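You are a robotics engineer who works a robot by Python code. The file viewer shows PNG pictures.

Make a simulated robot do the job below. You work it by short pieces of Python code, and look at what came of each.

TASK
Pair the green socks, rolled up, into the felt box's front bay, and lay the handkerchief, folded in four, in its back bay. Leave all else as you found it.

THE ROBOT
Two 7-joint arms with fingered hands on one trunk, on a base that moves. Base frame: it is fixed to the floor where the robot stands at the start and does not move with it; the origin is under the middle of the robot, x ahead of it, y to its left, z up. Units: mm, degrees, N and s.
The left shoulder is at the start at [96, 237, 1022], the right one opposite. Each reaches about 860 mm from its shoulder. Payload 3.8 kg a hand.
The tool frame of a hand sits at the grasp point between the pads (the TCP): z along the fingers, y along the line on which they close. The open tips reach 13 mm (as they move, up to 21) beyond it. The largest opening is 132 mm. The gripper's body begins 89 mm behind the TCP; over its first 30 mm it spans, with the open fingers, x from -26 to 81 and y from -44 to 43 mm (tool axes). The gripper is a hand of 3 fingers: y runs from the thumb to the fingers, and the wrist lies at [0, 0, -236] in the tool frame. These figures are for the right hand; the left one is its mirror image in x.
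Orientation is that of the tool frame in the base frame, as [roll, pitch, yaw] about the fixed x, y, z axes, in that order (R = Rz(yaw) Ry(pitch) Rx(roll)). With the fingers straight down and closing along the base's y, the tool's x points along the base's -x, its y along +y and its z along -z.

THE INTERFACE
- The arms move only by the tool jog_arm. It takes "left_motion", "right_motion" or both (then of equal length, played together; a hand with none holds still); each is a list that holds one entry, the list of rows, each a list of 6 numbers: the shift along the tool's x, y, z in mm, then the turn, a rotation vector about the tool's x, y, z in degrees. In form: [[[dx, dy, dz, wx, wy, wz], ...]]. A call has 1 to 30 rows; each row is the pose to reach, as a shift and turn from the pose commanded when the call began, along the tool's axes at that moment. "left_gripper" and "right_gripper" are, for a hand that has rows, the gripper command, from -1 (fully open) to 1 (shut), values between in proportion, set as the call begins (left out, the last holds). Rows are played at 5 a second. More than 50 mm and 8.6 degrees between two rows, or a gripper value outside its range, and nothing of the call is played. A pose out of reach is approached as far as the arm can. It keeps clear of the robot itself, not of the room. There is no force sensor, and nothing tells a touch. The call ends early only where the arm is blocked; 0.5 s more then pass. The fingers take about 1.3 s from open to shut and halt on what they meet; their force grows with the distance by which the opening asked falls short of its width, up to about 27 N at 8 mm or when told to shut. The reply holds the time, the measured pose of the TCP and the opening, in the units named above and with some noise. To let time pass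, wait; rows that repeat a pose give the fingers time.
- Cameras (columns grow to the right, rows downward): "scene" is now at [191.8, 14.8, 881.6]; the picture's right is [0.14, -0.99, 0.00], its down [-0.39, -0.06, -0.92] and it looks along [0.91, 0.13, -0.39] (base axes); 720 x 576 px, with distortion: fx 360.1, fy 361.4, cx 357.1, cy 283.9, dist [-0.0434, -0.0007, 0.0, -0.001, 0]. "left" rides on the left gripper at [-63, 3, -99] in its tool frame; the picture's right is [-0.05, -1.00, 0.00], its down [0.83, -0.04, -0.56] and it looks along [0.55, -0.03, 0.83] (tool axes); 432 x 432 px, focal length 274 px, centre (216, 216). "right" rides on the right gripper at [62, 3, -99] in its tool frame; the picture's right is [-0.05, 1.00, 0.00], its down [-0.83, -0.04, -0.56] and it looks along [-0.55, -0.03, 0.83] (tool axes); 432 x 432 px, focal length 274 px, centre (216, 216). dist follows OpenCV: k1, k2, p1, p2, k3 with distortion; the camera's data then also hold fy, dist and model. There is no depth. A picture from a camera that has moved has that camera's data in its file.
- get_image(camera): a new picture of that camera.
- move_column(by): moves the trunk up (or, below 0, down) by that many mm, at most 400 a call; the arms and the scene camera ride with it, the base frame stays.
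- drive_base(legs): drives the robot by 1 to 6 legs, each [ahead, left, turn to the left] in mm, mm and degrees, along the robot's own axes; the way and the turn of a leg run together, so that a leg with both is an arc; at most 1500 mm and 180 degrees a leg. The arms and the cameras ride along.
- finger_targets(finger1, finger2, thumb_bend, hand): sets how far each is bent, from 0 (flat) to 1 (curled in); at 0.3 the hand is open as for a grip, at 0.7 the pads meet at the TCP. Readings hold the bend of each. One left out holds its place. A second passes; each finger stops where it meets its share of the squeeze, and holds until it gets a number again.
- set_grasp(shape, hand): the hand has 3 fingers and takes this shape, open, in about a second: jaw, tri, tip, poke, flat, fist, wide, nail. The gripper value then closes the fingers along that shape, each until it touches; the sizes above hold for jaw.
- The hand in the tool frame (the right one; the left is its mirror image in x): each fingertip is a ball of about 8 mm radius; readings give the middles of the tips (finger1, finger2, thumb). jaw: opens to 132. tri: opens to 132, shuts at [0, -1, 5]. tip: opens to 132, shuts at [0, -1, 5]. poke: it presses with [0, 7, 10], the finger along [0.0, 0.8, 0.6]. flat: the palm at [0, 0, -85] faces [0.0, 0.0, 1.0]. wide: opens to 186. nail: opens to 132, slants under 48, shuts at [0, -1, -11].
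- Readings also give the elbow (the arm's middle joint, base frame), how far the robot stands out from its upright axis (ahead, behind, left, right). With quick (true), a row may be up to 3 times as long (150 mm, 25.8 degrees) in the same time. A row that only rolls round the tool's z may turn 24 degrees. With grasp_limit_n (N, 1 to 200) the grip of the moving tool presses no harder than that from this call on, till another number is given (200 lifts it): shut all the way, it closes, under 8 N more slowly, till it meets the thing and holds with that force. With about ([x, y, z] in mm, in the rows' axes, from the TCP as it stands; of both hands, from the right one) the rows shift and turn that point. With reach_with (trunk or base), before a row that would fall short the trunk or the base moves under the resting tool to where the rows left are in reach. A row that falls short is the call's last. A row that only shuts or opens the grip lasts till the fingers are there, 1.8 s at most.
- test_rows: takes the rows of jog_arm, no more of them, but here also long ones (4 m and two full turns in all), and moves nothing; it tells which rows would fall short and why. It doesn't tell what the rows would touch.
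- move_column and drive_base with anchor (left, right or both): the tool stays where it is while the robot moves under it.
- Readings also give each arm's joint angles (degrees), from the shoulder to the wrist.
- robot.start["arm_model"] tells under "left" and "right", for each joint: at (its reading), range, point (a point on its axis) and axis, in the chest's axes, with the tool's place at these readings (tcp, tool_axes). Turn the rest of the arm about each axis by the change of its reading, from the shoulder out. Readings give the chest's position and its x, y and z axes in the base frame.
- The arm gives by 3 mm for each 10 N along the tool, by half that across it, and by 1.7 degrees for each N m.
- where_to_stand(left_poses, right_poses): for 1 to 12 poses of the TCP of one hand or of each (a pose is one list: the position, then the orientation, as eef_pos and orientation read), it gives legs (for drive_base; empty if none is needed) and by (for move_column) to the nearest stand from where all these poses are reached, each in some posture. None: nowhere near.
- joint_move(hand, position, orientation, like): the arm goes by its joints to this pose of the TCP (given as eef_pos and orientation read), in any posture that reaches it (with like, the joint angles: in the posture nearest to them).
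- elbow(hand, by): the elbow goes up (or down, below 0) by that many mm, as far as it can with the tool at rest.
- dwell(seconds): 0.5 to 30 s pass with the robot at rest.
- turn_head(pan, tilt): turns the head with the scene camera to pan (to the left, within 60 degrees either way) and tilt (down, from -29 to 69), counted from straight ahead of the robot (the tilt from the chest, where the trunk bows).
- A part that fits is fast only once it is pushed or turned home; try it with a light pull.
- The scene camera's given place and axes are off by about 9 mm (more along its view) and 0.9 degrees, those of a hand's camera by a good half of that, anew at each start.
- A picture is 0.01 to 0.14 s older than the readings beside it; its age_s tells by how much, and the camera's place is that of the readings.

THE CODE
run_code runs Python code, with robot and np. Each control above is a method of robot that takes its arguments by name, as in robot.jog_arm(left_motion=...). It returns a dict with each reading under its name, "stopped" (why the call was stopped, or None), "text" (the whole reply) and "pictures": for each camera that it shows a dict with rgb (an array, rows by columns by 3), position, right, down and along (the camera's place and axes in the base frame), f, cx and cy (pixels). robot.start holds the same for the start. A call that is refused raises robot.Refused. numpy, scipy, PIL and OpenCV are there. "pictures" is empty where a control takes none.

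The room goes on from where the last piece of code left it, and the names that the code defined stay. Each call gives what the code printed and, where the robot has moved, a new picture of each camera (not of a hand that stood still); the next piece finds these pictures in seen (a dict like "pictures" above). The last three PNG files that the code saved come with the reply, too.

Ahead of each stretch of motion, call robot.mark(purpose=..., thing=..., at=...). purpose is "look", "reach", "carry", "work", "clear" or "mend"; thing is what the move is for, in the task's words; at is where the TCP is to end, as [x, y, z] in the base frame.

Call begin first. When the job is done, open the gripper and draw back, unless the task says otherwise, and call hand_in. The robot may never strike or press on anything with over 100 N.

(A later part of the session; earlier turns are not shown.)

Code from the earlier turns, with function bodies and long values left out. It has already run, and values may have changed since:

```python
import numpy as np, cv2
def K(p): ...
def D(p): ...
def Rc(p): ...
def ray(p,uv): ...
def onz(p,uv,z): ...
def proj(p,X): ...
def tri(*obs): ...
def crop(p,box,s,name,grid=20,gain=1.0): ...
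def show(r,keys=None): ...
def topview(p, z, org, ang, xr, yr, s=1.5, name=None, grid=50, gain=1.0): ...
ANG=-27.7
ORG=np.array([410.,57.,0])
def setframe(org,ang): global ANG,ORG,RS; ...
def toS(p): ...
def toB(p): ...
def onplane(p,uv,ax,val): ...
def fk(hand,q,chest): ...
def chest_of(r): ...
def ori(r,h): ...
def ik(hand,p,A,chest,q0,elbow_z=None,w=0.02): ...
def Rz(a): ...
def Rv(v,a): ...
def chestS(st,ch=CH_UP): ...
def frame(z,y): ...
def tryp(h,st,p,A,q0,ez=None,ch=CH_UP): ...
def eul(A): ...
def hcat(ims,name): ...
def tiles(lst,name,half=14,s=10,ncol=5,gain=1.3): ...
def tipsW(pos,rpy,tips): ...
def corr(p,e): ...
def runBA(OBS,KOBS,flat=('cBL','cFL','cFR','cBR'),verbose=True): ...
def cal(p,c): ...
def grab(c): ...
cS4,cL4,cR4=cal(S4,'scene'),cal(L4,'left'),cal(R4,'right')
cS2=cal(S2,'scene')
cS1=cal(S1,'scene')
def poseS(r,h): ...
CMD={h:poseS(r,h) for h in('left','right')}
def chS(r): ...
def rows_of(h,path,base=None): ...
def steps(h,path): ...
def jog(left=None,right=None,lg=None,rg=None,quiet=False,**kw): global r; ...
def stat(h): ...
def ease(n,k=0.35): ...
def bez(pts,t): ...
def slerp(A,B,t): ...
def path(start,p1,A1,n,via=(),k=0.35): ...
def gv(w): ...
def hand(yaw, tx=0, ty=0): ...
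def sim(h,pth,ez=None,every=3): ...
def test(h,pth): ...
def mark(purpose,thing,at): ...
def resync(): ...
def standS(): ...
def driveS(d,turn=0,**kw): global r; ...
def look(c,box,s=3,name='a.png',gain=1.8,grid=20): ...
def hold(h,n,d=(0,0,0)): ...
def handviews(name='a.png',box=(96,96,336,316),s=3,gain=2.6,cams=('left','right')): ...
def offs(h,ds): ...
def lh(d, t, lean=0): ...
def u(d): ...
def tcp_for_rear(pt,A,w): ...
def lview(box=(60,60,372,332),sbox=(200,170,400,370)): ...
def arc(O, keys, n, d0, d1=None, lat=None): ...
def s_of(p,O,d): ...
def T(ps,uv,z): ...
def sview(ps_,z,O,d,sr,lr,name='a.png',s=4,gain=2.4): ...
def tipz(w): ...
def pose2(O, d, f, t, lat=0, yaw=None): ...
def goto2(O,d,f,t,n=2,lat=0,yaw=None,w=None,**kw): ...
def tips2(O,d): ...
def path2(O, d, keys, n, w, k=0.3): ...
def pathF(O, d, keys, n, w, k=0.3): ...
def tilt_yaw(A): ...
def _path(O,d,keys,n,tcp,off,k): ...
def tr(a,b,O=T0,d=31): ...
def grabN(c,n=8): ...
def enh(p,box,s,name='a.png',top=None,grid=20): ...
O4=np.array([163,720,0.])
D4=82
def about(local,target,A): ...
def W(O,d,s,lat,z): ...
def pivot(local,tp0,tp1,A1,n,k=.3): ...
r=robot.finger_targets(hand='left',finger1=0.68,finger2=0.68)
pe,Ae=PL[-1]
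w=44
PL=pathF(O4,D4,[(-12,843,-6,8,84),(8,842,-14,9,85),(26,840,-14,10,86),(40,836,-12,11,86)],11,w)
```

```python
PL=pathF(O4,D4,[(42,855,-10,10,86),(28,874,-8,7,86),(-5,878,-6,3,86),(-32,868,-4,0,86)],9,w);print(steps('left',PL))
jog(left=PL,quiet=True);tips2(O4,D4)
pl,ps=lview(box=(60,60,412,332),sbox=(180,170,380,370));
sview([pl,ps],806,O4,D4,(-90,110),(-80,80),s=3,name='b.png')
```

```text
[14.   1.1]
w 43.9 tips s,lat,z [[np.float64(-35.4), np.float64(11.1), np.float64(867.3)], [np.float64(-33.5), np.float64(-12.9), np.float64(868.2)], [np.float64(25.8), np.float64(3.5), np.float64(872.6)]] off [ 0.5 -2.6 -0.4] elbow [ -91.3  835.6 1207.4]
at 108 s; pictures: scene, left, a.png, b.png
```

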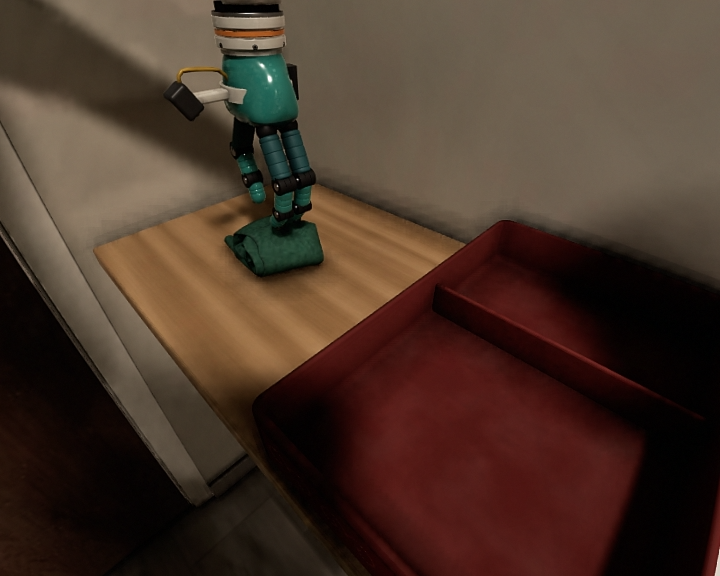

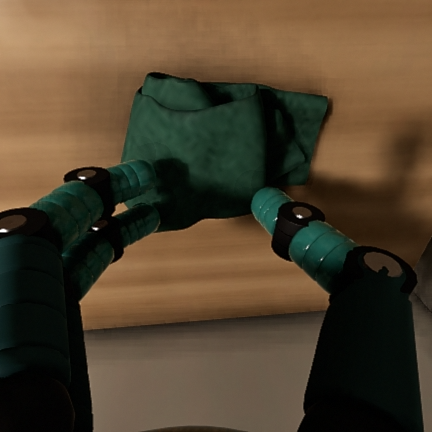

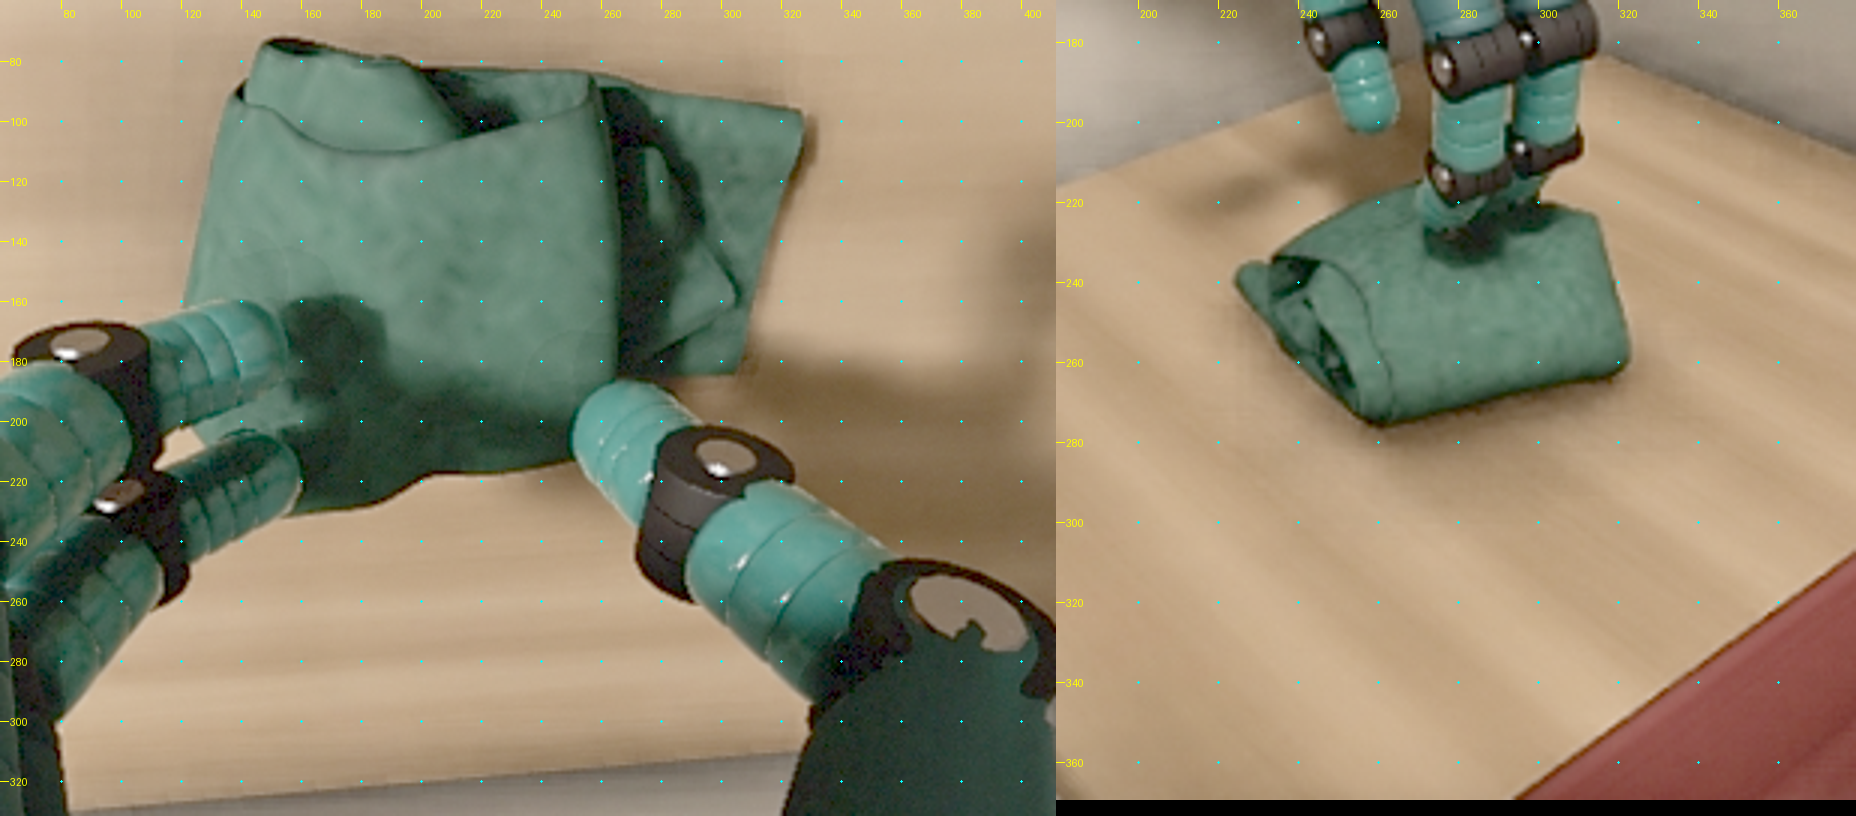

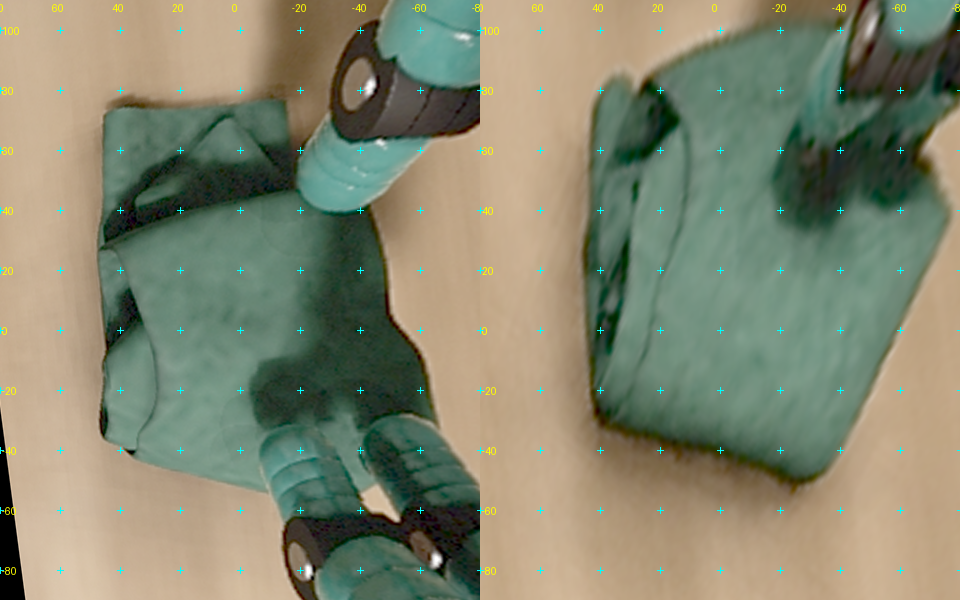

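```python
PL=pathF(O4,D4,[(-40,846,-8,2,85),(-31,838,-10,3,85),(-5,842,-14,5,85),(25,843,-16,8,85),(52,841,-14,10,85),(66,838,-12,11,85)],18,w,k=.2);print(steps('left',PL))
jog(left=PL,quiet=True);tips2(O4,D4)
pl,ps=lview(box=(0,60,352,332),sbox=(170,160,370,360));
```

```text
[8.4 1.3]
w 43.9 tips s,lat,z [[np.float64(63.2), np.float64(21.9), np.float64(837.7)], [np.float64(64.5), np.float64(-2.2), np.float64(838.6)], [np.float64(122.8), np.float64(13.1), np.float64(851.8)]] off [ 0.8 -2.5  0.3] elbow [ -99.9  839.4 1203.9]
at 112 s; pictures: scene, left, a.png
```

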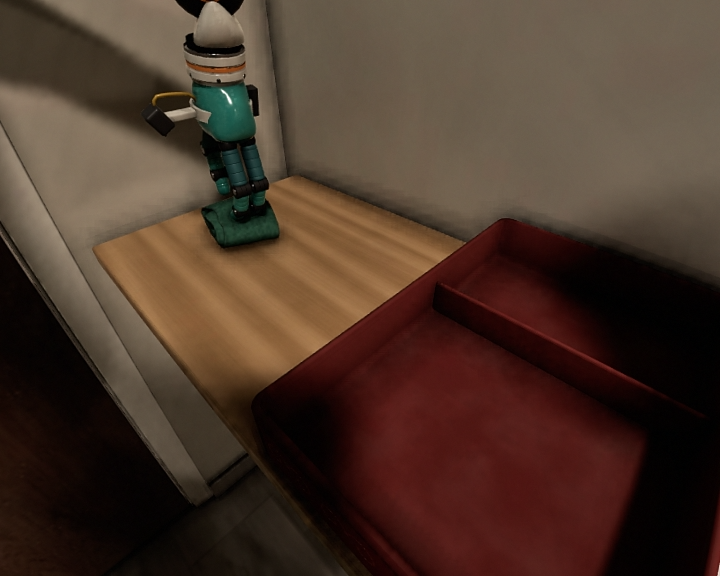

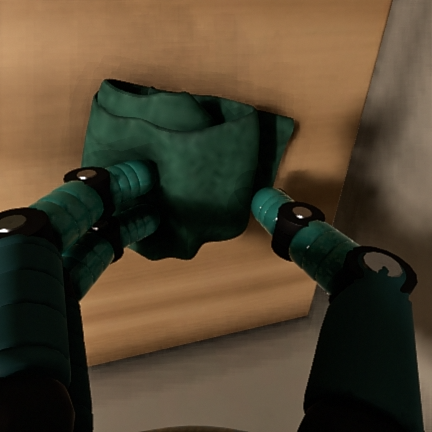

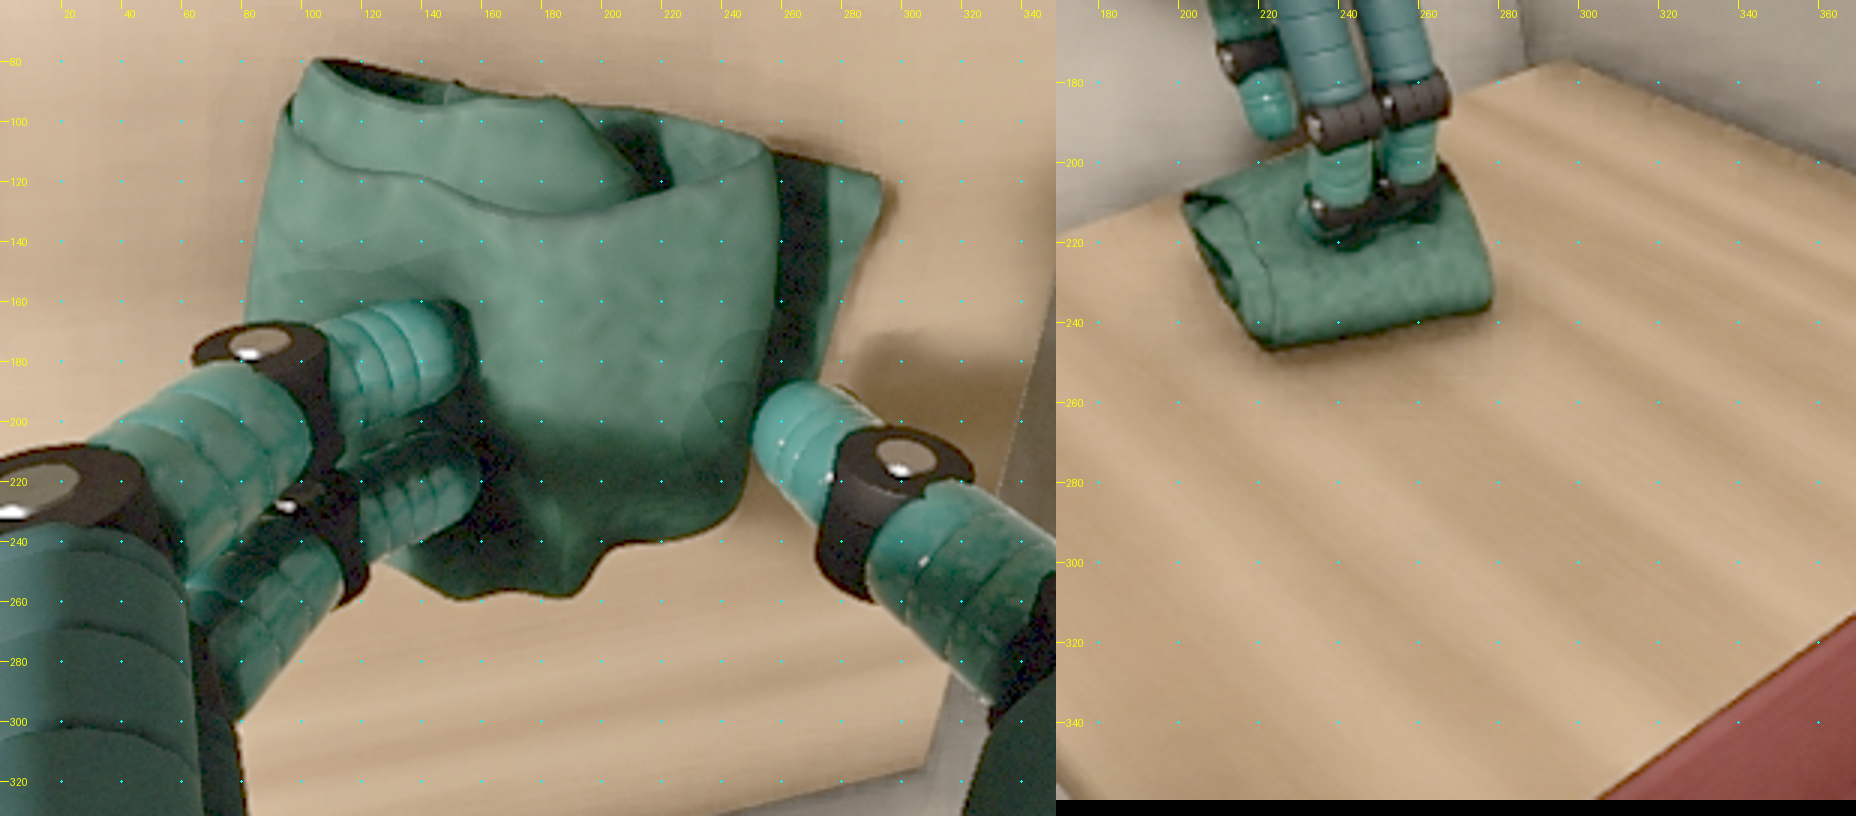

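```python
sview([pl,ps],812,O4,D4,(0,170),(-70,80),s=4,name='b.png')
a=topview(ps,850,ORG,ANG,(-20,400),(260,580),2,gain=2.4,grid=20);b=topview(cR4,850,ORG,ANG,(-20,400),(260,580),2,gain=2.4,grid=20);hcat([a,b],'a.png')
for n_,obs in dict(FL=[(ps,(254,399)),(cS4,(329,411)),(cS1,(256,226))],BL=[(ps,(501,219)),(cS4,(547,220)),(cS1,(398,199))],divL=[(ps,(437,284)),(cS4,(489,289)),(cS1,(348,216.5)),(cS2,(479,426))],divLb=[(ps,(433,308)),(cS4,(482,315)),(cS1,(348,230))]).items():
    X,e=tri(*obs);print(n_,toS(X),e)
st=(*standS()[0],standS()[1])
for d,t in [(90,0),(90,30),(45,30),(0,30),(0,0)]:
    tryp('left',st,(115,420,850),lh(d,t),r['left_joint angles'],1150)
```

```text
FL [  8.7 521.8 855.6] [0.8, 0.9, 1.4]
BL [342.4 522.8 855.5] [2.5, 2.1, 0.5]
divL [203.9 516.8 840.2] [0.8, 0.5, 0.4, 0.8]
divLb [202.2 516.3 810.4] [0.4, 0.7, 0.4]
left [115 420 850] err 0.5 0.1 q [  69.    41.5  -69.2  117.5 -108.9   91.3  169. ] elbow [  31.7  707.4 1089.3] wrist [ 115.6  420.4 1086.4]
left [115 420 850] err 0.0 0.0 q [ 71.7  61.8 -82.4 119.4 -90.5  46.3 148.4] elbow [ -22.8  786.3 1149.2] wrist [ 115.   538.2 1054.7]
left [115 420 850] err 0.0 0.0 q [ 78.6  49.8 -84.2 100.1 -68.2  67.7  93.6] elbow [  30.4  732.4 1148.5] wrist [ 198.5  503.6 1054.7]
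left [115 420 850] err 0.0 0.0 q [ 84.7  35.2 -87.2  87.4 -69.9  87.7  57.4] elbow [  74.9  655.8 1148.4] wrist [ 233.2  420.  1054.7]
left [115 420 850] err 0.0 0.0 q [  81.2   44.4  -83.3  117.8 -103.2   78.9   82.8] elbow [  50.1  704.8 1150.4] wrist [ 115.   420.  1086.4]
at 112 s; pictures: b.png, a.png
```

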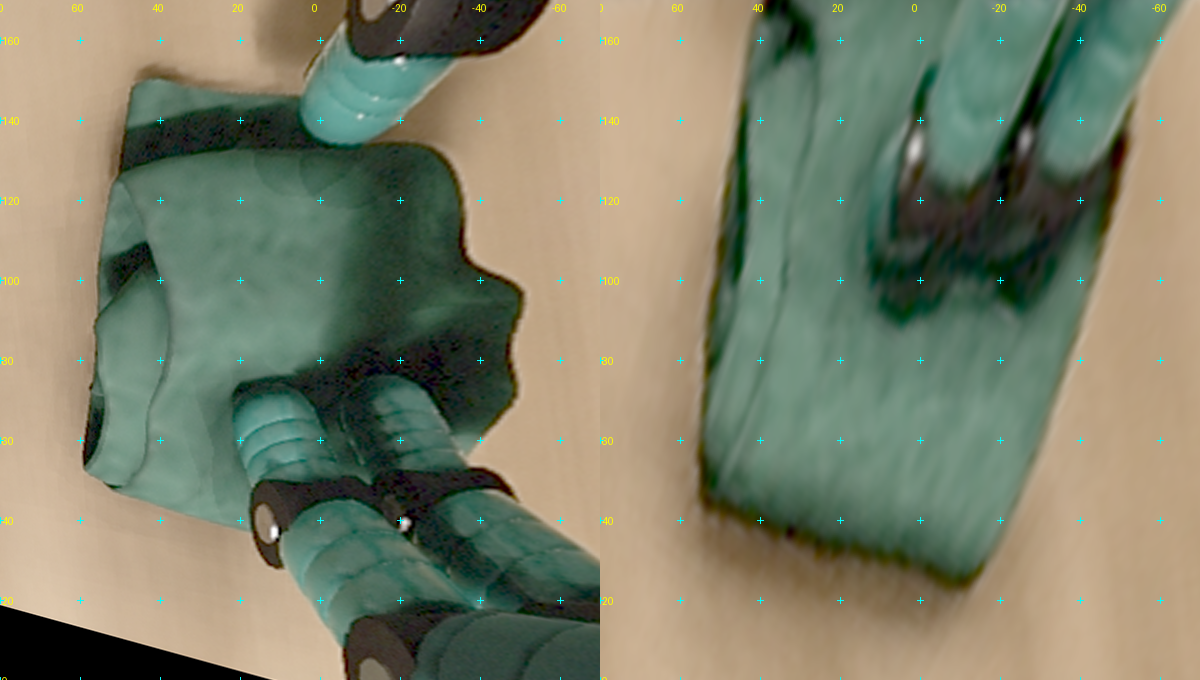

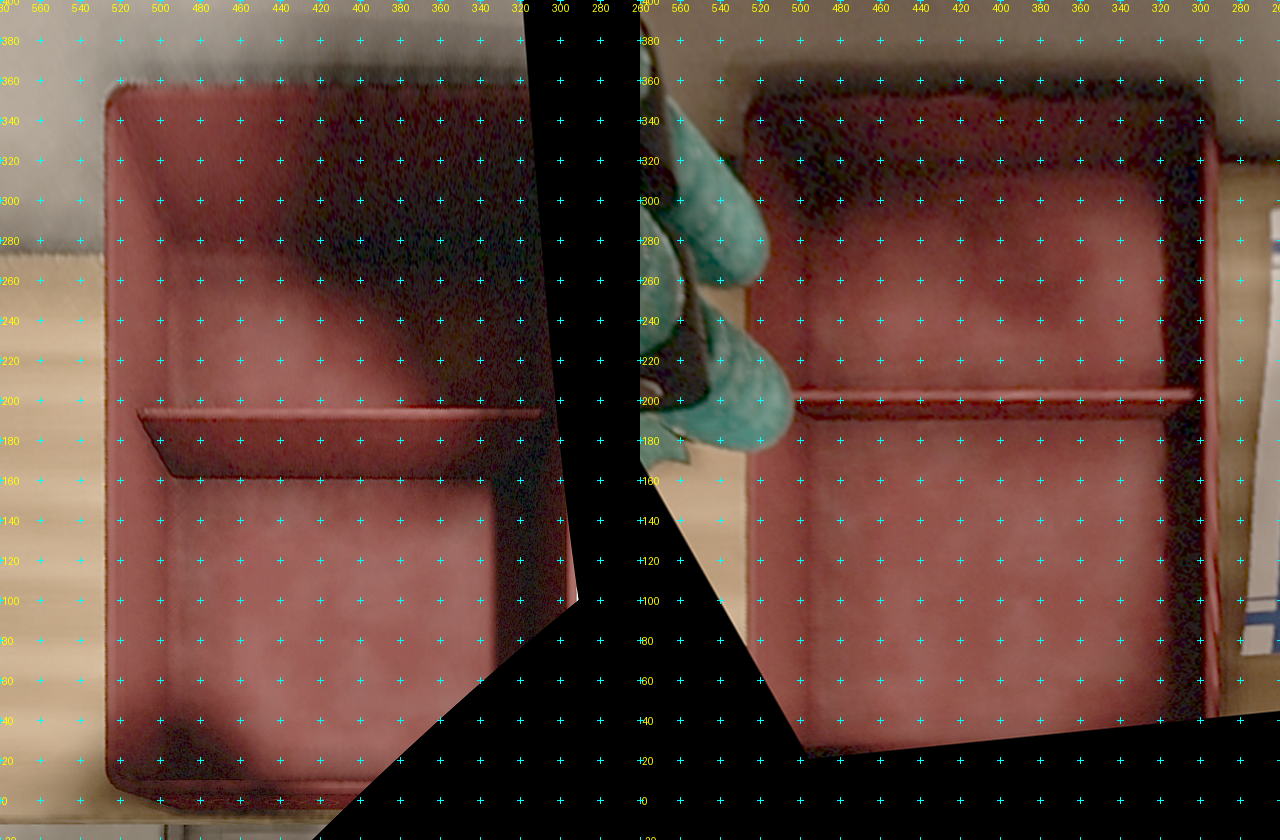

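```python
mark('reach','the rolled green socks',W(O4,D4,72,17,834))
jog(left=pathF(O4,D4,[(63,852,-12,12,84),(56,862,-12,14,83)],3,44),quiet=True)
w=86
pg,Ag,w_=pose2(O4,D4,(22,813),(119,846),17,79);print(w_,tilt_yaw(Ag))
PL=path(CMD['left'],pg,Ag,7,via=[pg+[0,-3,45]],k=.5);print(steps('left',PL))
jog(left=PL,lg=gv(w_),quiet=True);tips2(O4,D4)
pl,ps=lview(box=(40,60,392,332),sbox=(170,160,370,360));
```

```text
85.45974819410792 (np.float64(-18.788621982168475), np.float64(79.00000000000001))
[10.4  1.4]
w 83.1 tips s,lat,z [[np.float64(22.6), np.float64(32.1), np.float64(811.8)], [np.float64(21.8), np.float64(8.5), np.float64(810.9)], [np.float64(117.7), np.float64(14.9), np.float64(845.3)]] off [-0.8 -1.1 -0.8] elbow [ -98.6  835.1 1195.7]
at 115 s; pictures: scene, left, a.png
```

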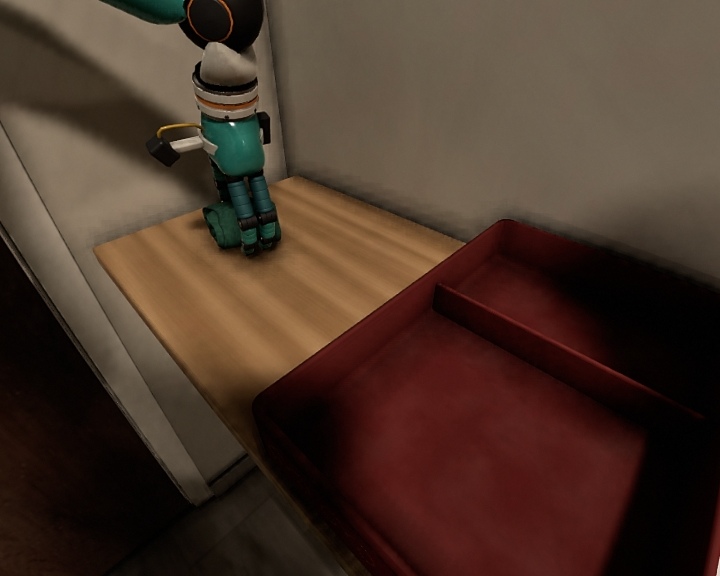

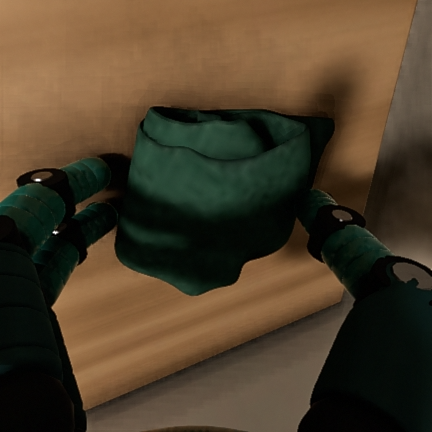

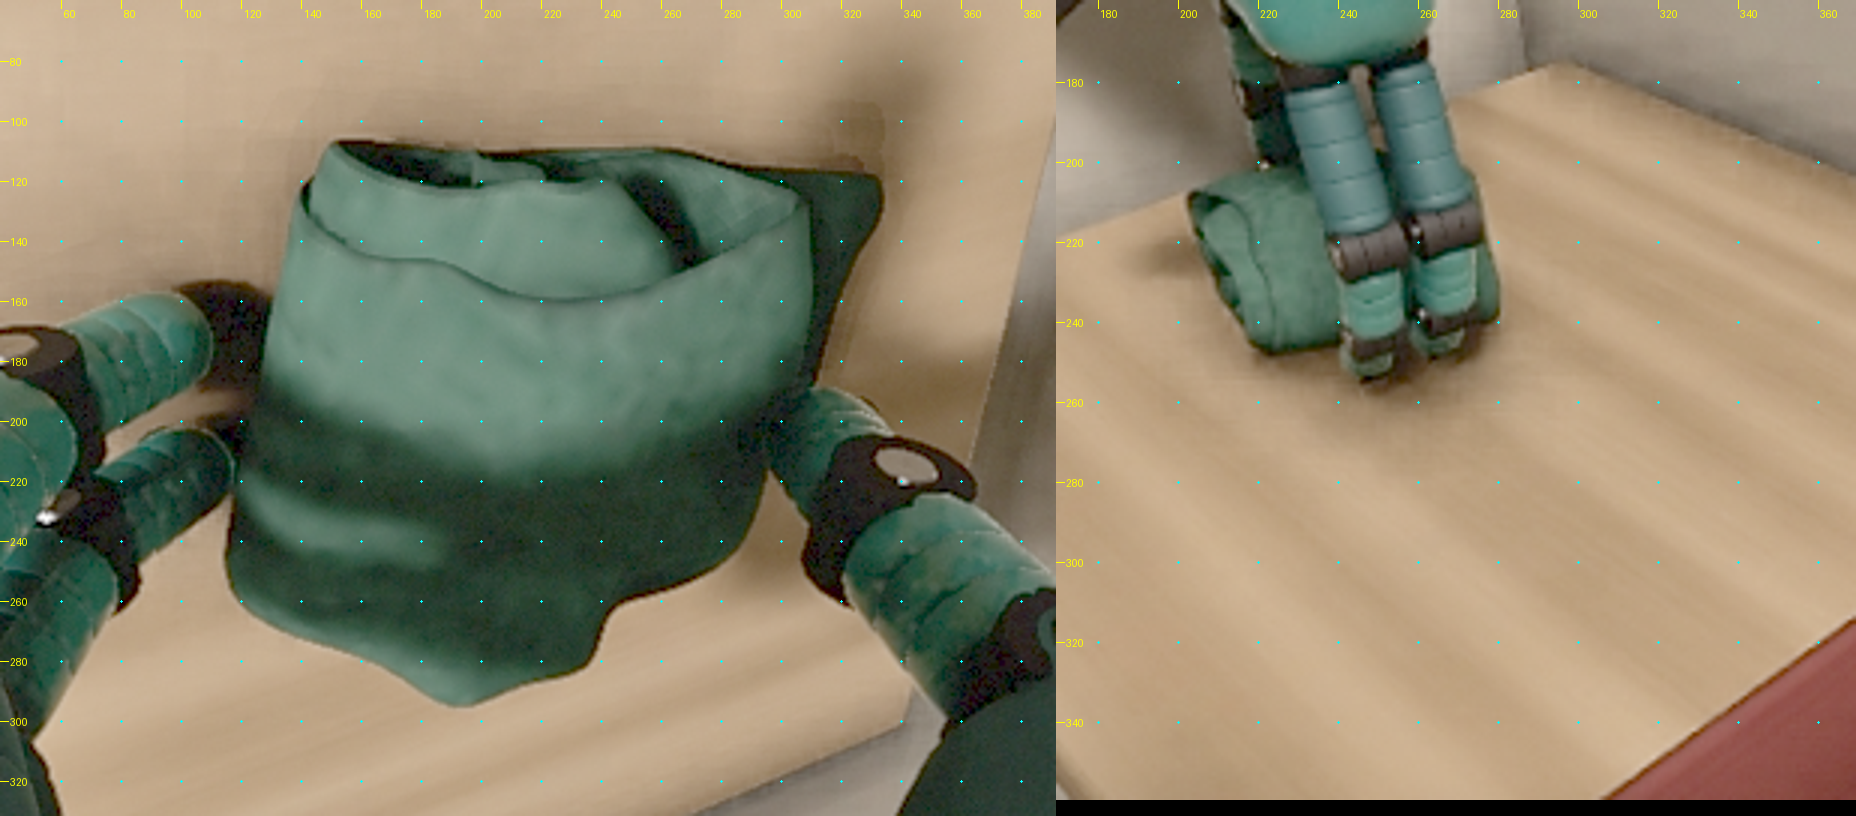

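```python
goto2(O4,D4,(40,813),(113,835),n=2,lat=17,yaw=79)
goto2(O4,D4,(57,820),(100,832),n=3,lat=17,yaw=79)
pl,ps=lview(box=(40,60,392,352),sbox=(170,160,370,360));
```

```text
w 49.6 tips s,lat,z [[np.float64(43.5), np.float64(29.1), np.float64(813.7)], [np.float64(42.9), np.float64(4.4), np.float64(814.3)], [np.float64(103.0), np.float64(14.6), np.float64(833.9)]] off [ 1.4 -1.3 -0.3] elbow [ -97.6  836.  1193.8]
w 20.7 tips s,lat,z [[np.float64(63.2), np.float64(29.6), np.float64(820.9)], [np.float64(62.1), np.float64(5.6), np.float64(822.5)], [np.float64(94.2), np.float64(16.1), np.float64(832.7)]] off [0.3 0.3 0.4] elbow [ -95.6  837.4 1196.7]
at 117 s; pictures: scene, left, a.png
```

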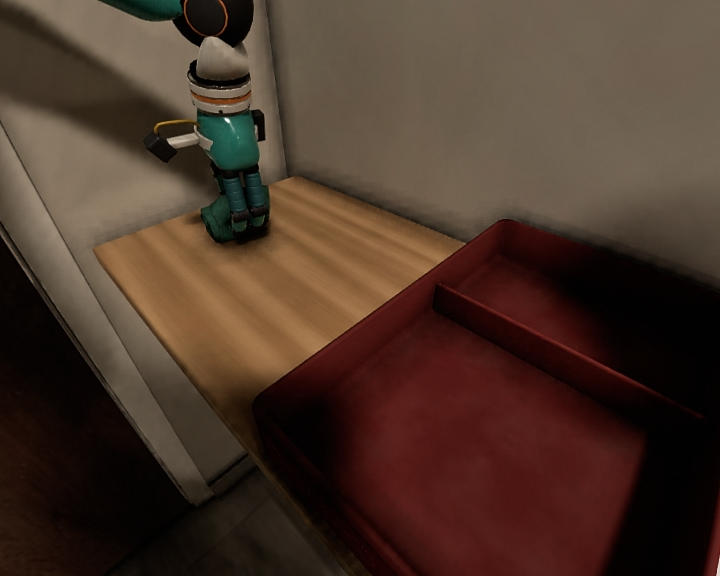

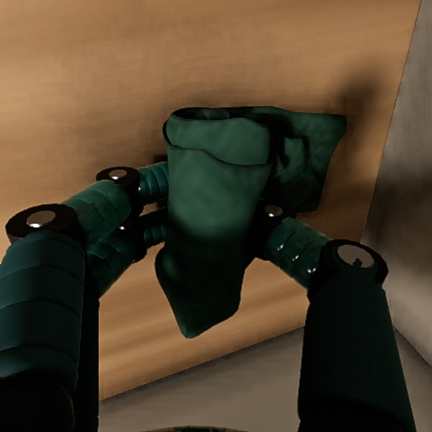

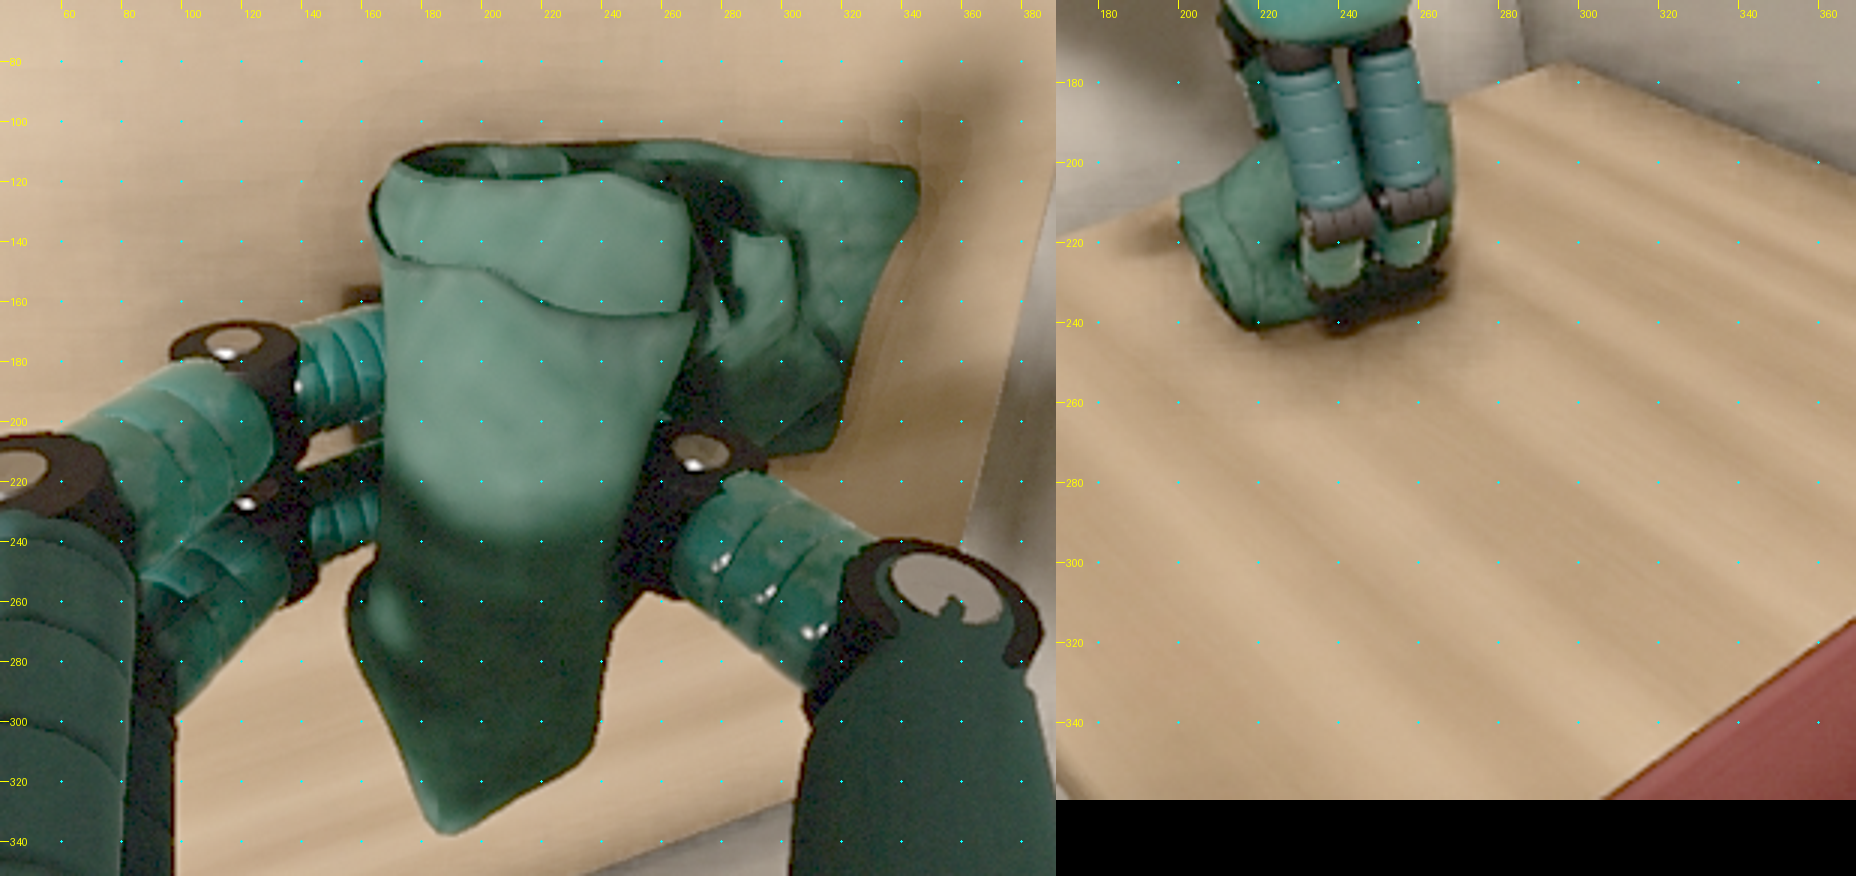

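```python
mark('carry','the rolled green socks into the front bay',[112,385,845])
jog(left=hold('left',3,(0,0,1)),lg=gv(4),grasp_limit_n=7,quiet=True);tips2(O4,D4)
pc=np.array([112,455,965.]);Ac=lh(84,16)
PL=path(CMD['left'],pc,Ac,22,via=[(156,800,960),(135,640,1010),(115,500,1000)],k=.5);print(steps('left',PL));sim('left',PL,every=7)
jog(left=PL)
r_=robot.turn_head(pan=22,tilt=50)
```

```text
w 17.2 tips s,lat,z [[np.float64(64.7), np.float64(29.5), np.float64(822.1)], [np.float64(62.2), np.float64(5.4), np.float64(822.7)], [np.float64(92.4), np.float64(16.7), np.float64(833.1)]] off [-0.2  0.2  0.6] elbow [ -95.6  837.4 1196.7]
[27.7  1.8]
0 [156.6 798.  844.1] err 0.0 0.0 [  71.9   81.   -85.4  102.3 -106.    69.1  113.7] elbow [-103.7  840.1 1204.2]
7 [145.4 718.9 953.1] err 0.0 0.0 [ 81.8  86.  -78.2 111.9 -88.4  79.8 116.2] elbow [-115.9  840.  1247.9]
14 [121.9 542.3 989.4] err 0.0 0.0 [ 88.3  74.4 -73.5 122.9 -78.1  78.7 140.8] elbow [ -54.2  810.4 1248.8]
21 [112. 455. 965.] err 0.0 0.0 [ 85.8  65.1 -73.6 124.6 -80.5  70.  151.4] elbow [ -14.6  785.8 1221.6]
left at [113.4 453.4 966.1] off [ 1.4 -1.6  1.1] ang 0.3 w 16.3 bend [0.66, 0.66, 0.65] tips [[100.2, 438.6, 964.6], [123.7, 436.6, 965.7], [114.7, 467.3, 959.2]] elbow [ -14.1  783.6 1220.4] q [86.4, 64.8, -73.5, 124.4, -80.3, 70.4, 151.8]
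at 124 s; pictures: scene, left
```

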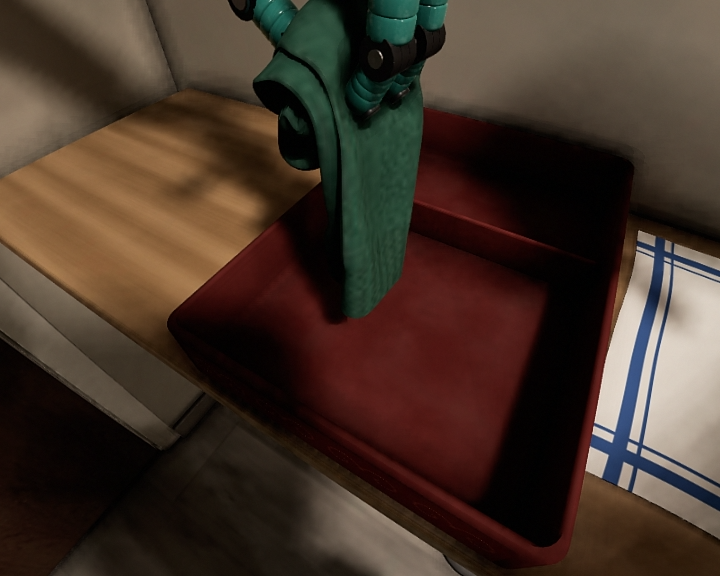

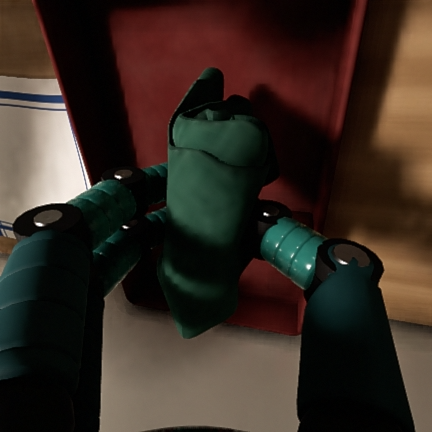

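```python
pl,ps=grabN('left',5),grabN('scene',5)
hcat([enh(ps,(230,0,450,335),3,'a.png'),enh(pl,(140,50,300,260),4,'a.png')],'a.png')
X,e=tri((ps,(350,319)),(pl,(212,68)));print(toS(X),e)
X,e=tri((ps,(296,169)),(pl,(255,115)));print(toS(X),e)
```

```text
[ 63.9 429.2 853.2] [1.8, 1.8]
[ 80.9 470.6 929.6] [3.4, 3.4]
at 124 s; pictures: a.png
```

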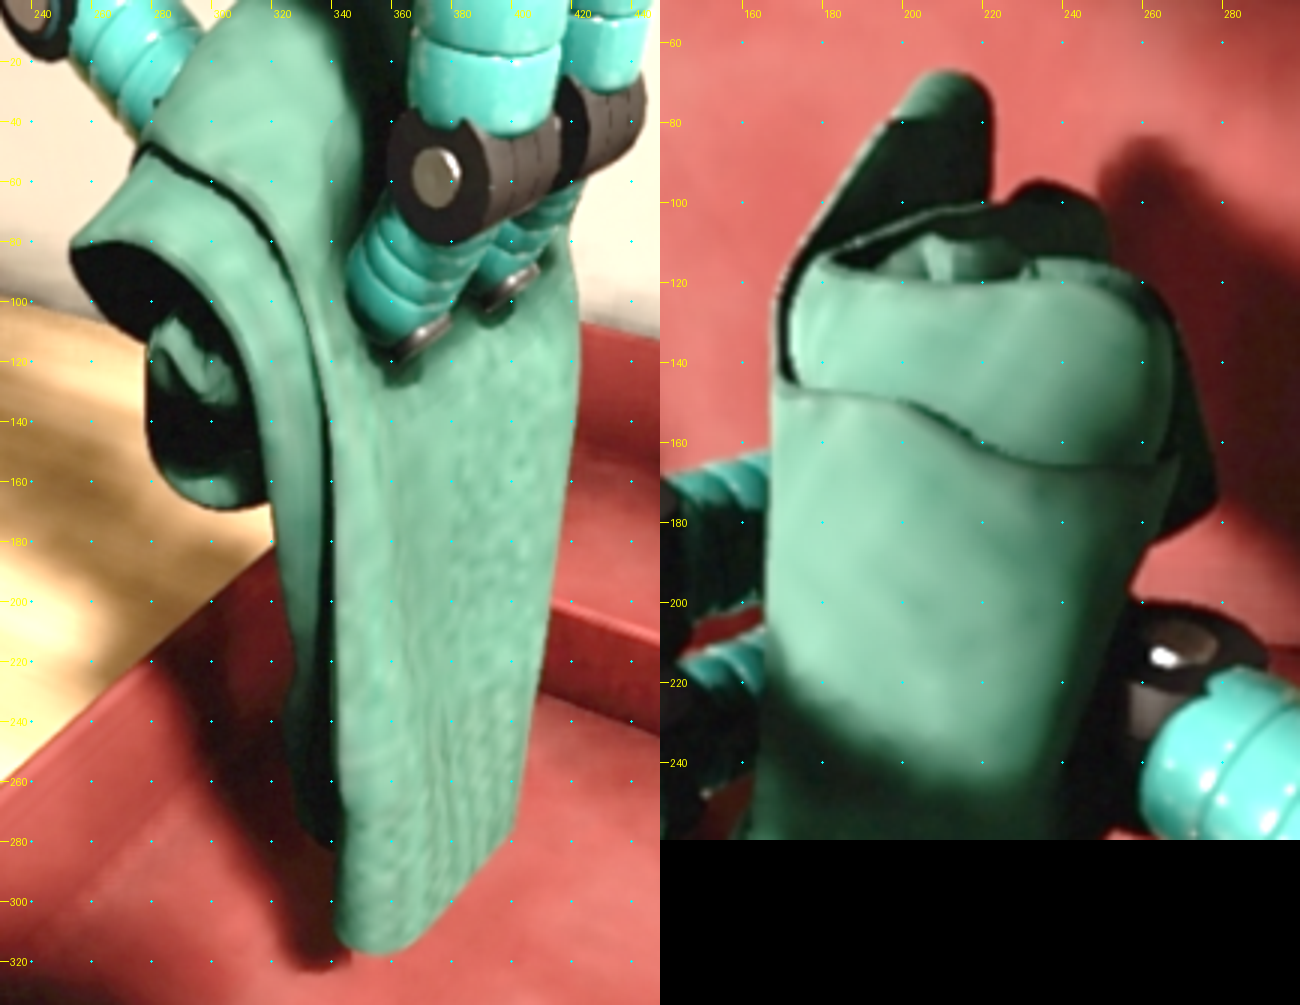

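```python
O5=np.array([116,400,0.]);D5=88
def pathT(O,d,keys,n,k=.3):
    def tcp(kk):
        return W(O,d,kk[0],kk[3],kk[1]),lh(kk[4],kk[2])
    return _path(O,d,keys,n,tcp,np.zeros(3),k)
PL=pathT(O5,D5,[(54,928,16,0,86),(38,914,19,0,87),(10,898,28,0,88),(-14,870,42,0,88),(-18,849,54,0,88)],17,k=.3);print(steps('left',PL));sim('left',PL,every=4)
jog(left=PL,quiet=True);tips2(O5,D5)
pl,ps=lview(box=(60,40,412,352),sbox=(290,190,520,420));
```

```text
[10.8  3.9]
0 [113.7 454.9 957. ] err 0.0 0.0 [ 85.5  64.8 -74.  124.4 -81.4  69.5 151.8] elbow [ -12.9  785.7 1215.9]
4 [117.8 452.6 924.7] err 0.0 0.0 [ 82.5  62.9 -76.3 123.4 -86.3  66.7 153.6] elbow [  -8.9  783.2 1198. ]
8 [116.6 417.  902.6] err 0.0 0.0 [ 76.7  60.7 -75.8 122.4 -88.2  57.8 153.5] elbow [  -9.1  782.4 1168.1]
12 [115.6 388.8 876.1] err 0.0 0.0 [ 66.6  59.7 -73.8 118.7 -84.3  46.1 142. ] elbow [ -26.8  789.2 1123.7]
16 [115.4 382.  849. ] err 0.0 0.0 [ 51.5  57.5 -66.5 110.7 -68.9  40.9 116.2] elbow [ -64.6  794.2 1063.7]
w 16.3 tips s,lat,z [[np.float64(-32.5), np.float64(9.3), np.float64(859.0)], [np.float64(-31.5), np.float64(-14.2), np.float64(859.7)], [np.float64(-13.0), np.float64(-2.4), np.float64(837.0)]] off [ 2.3 -1.1  1.3] elbow [ -61.6  794.6 1067.3]
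at 128 s; pictures: scene, left, a.png
```

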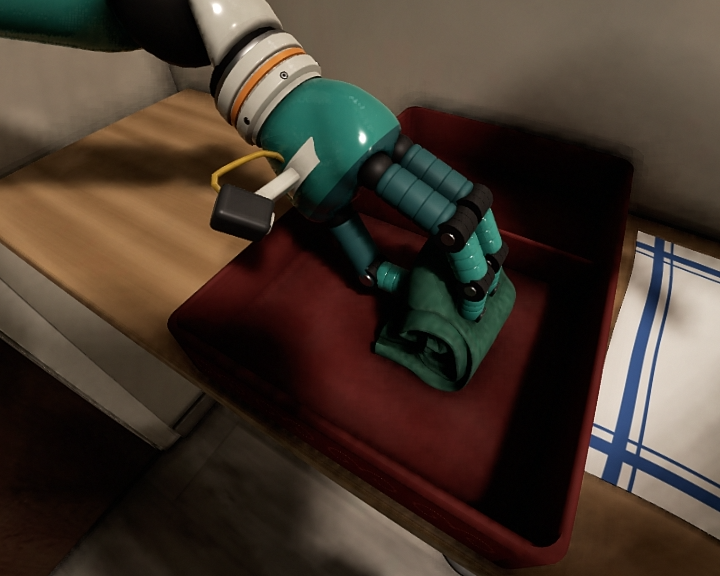

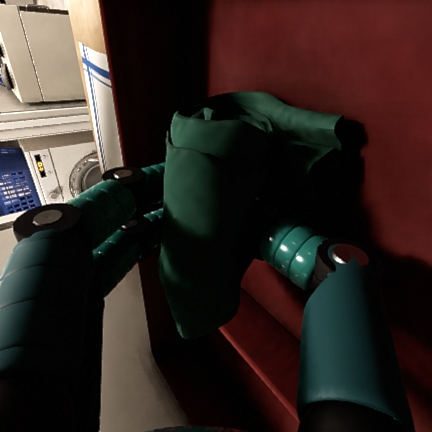

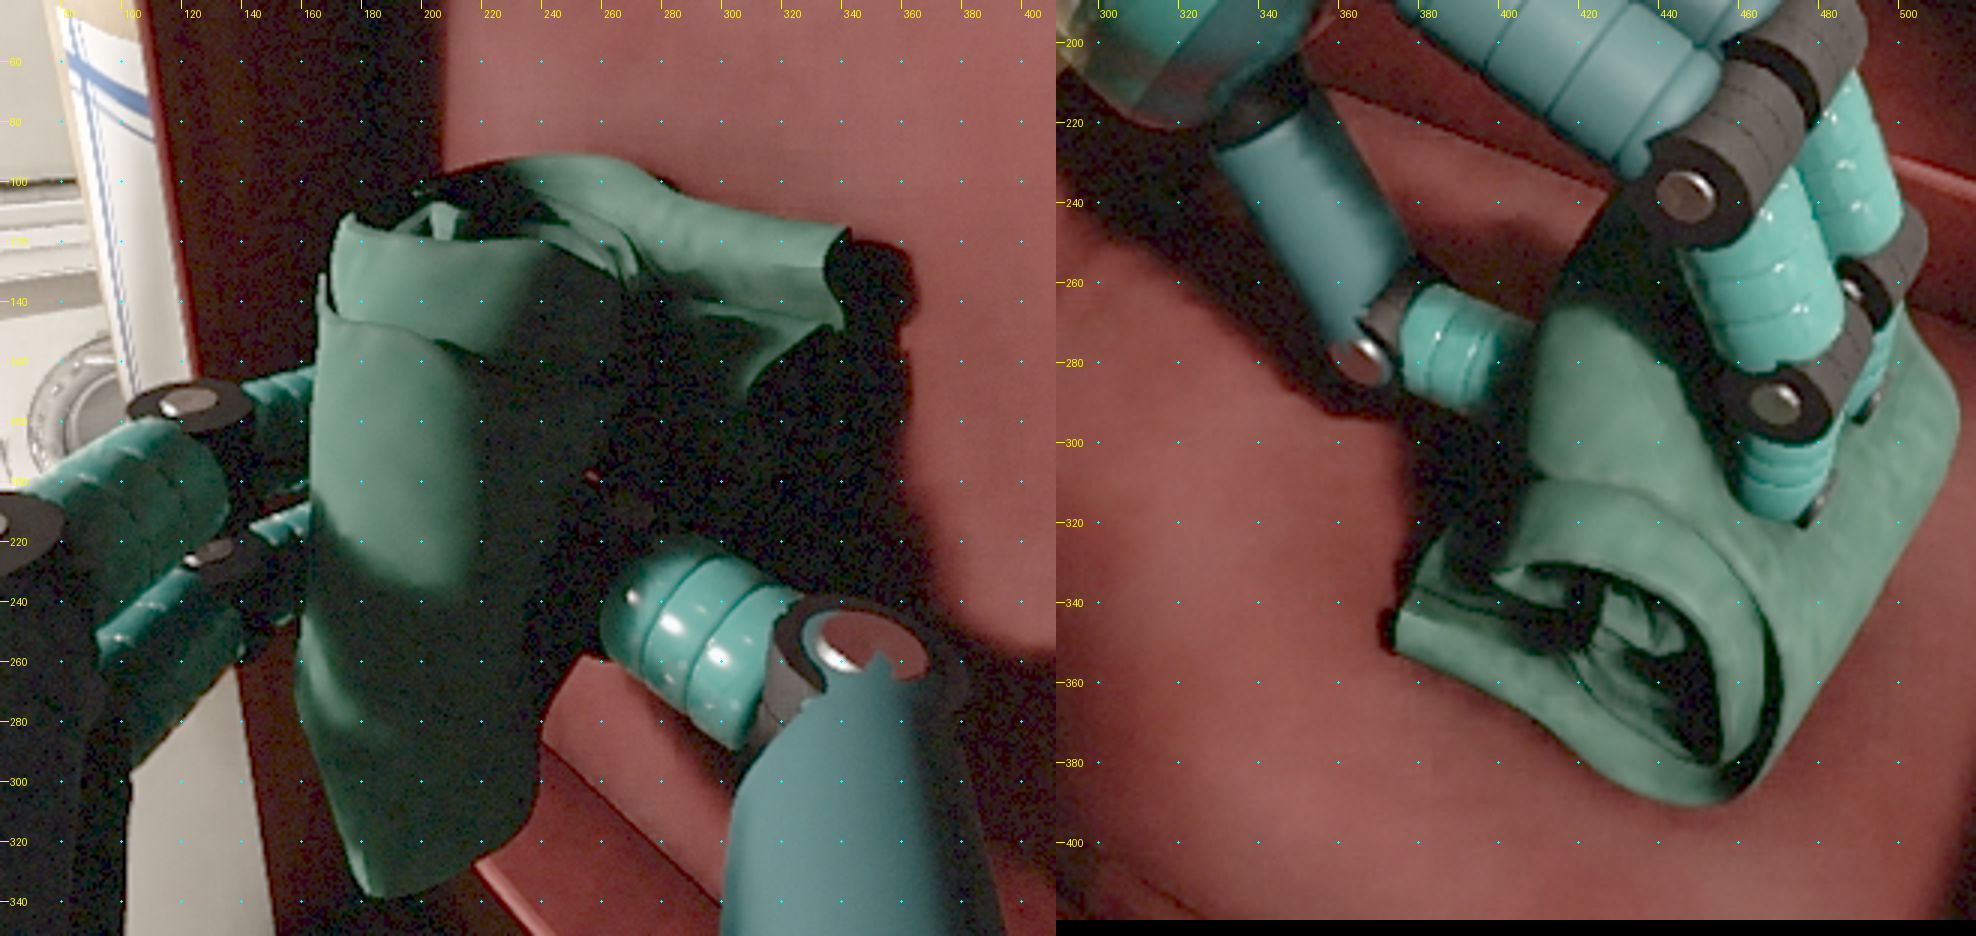

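```python
for uv in [(375,352),(452,390)]: print(T(ps,uv,809))
mark('work','roll up the green socks',W(O5,D5,45,0,855))
goto2(O5,D5,(-19,858),(15,830),n=4,yaw=86,w=30)
goto2(O5,D5,(0,854),(58,838),n=5,yaw=82)
pl,ps=lview(box=(60,40,412,352),sbox=(270,190,500,420));
```

```text
[ 76.8 416.4 809. ]
[ 77.8 360.  809. ]
w 30.7 tips s,lat,z [[np.float64(-21.5), np.float64(11.2), np.float64(860.2)], [np.float64(-22.6), np.float64(-11.6), np.float64(859.8)], [np.float64(14.9), np.float64(-1.4), np.float64(830.8)]] off [ 0.9 -1.2  0.9] elbow [ -30.4  787.4 1111.7]
w 42.5 tips s,lat,z [[np.float64(-0.1), np.float64(14.9), np.float64(854.3)], [np.float64(-1.7), np.float64(-10.1), np.float64(854.9)], [np.float64(56.5), np.float64(-4.0), np.float64(839.8)]] off [ 1.  -1.7  1.3] elbow [  14.   756.6 1158.2]
at 130 s; pictures: scene, left, a.png
```

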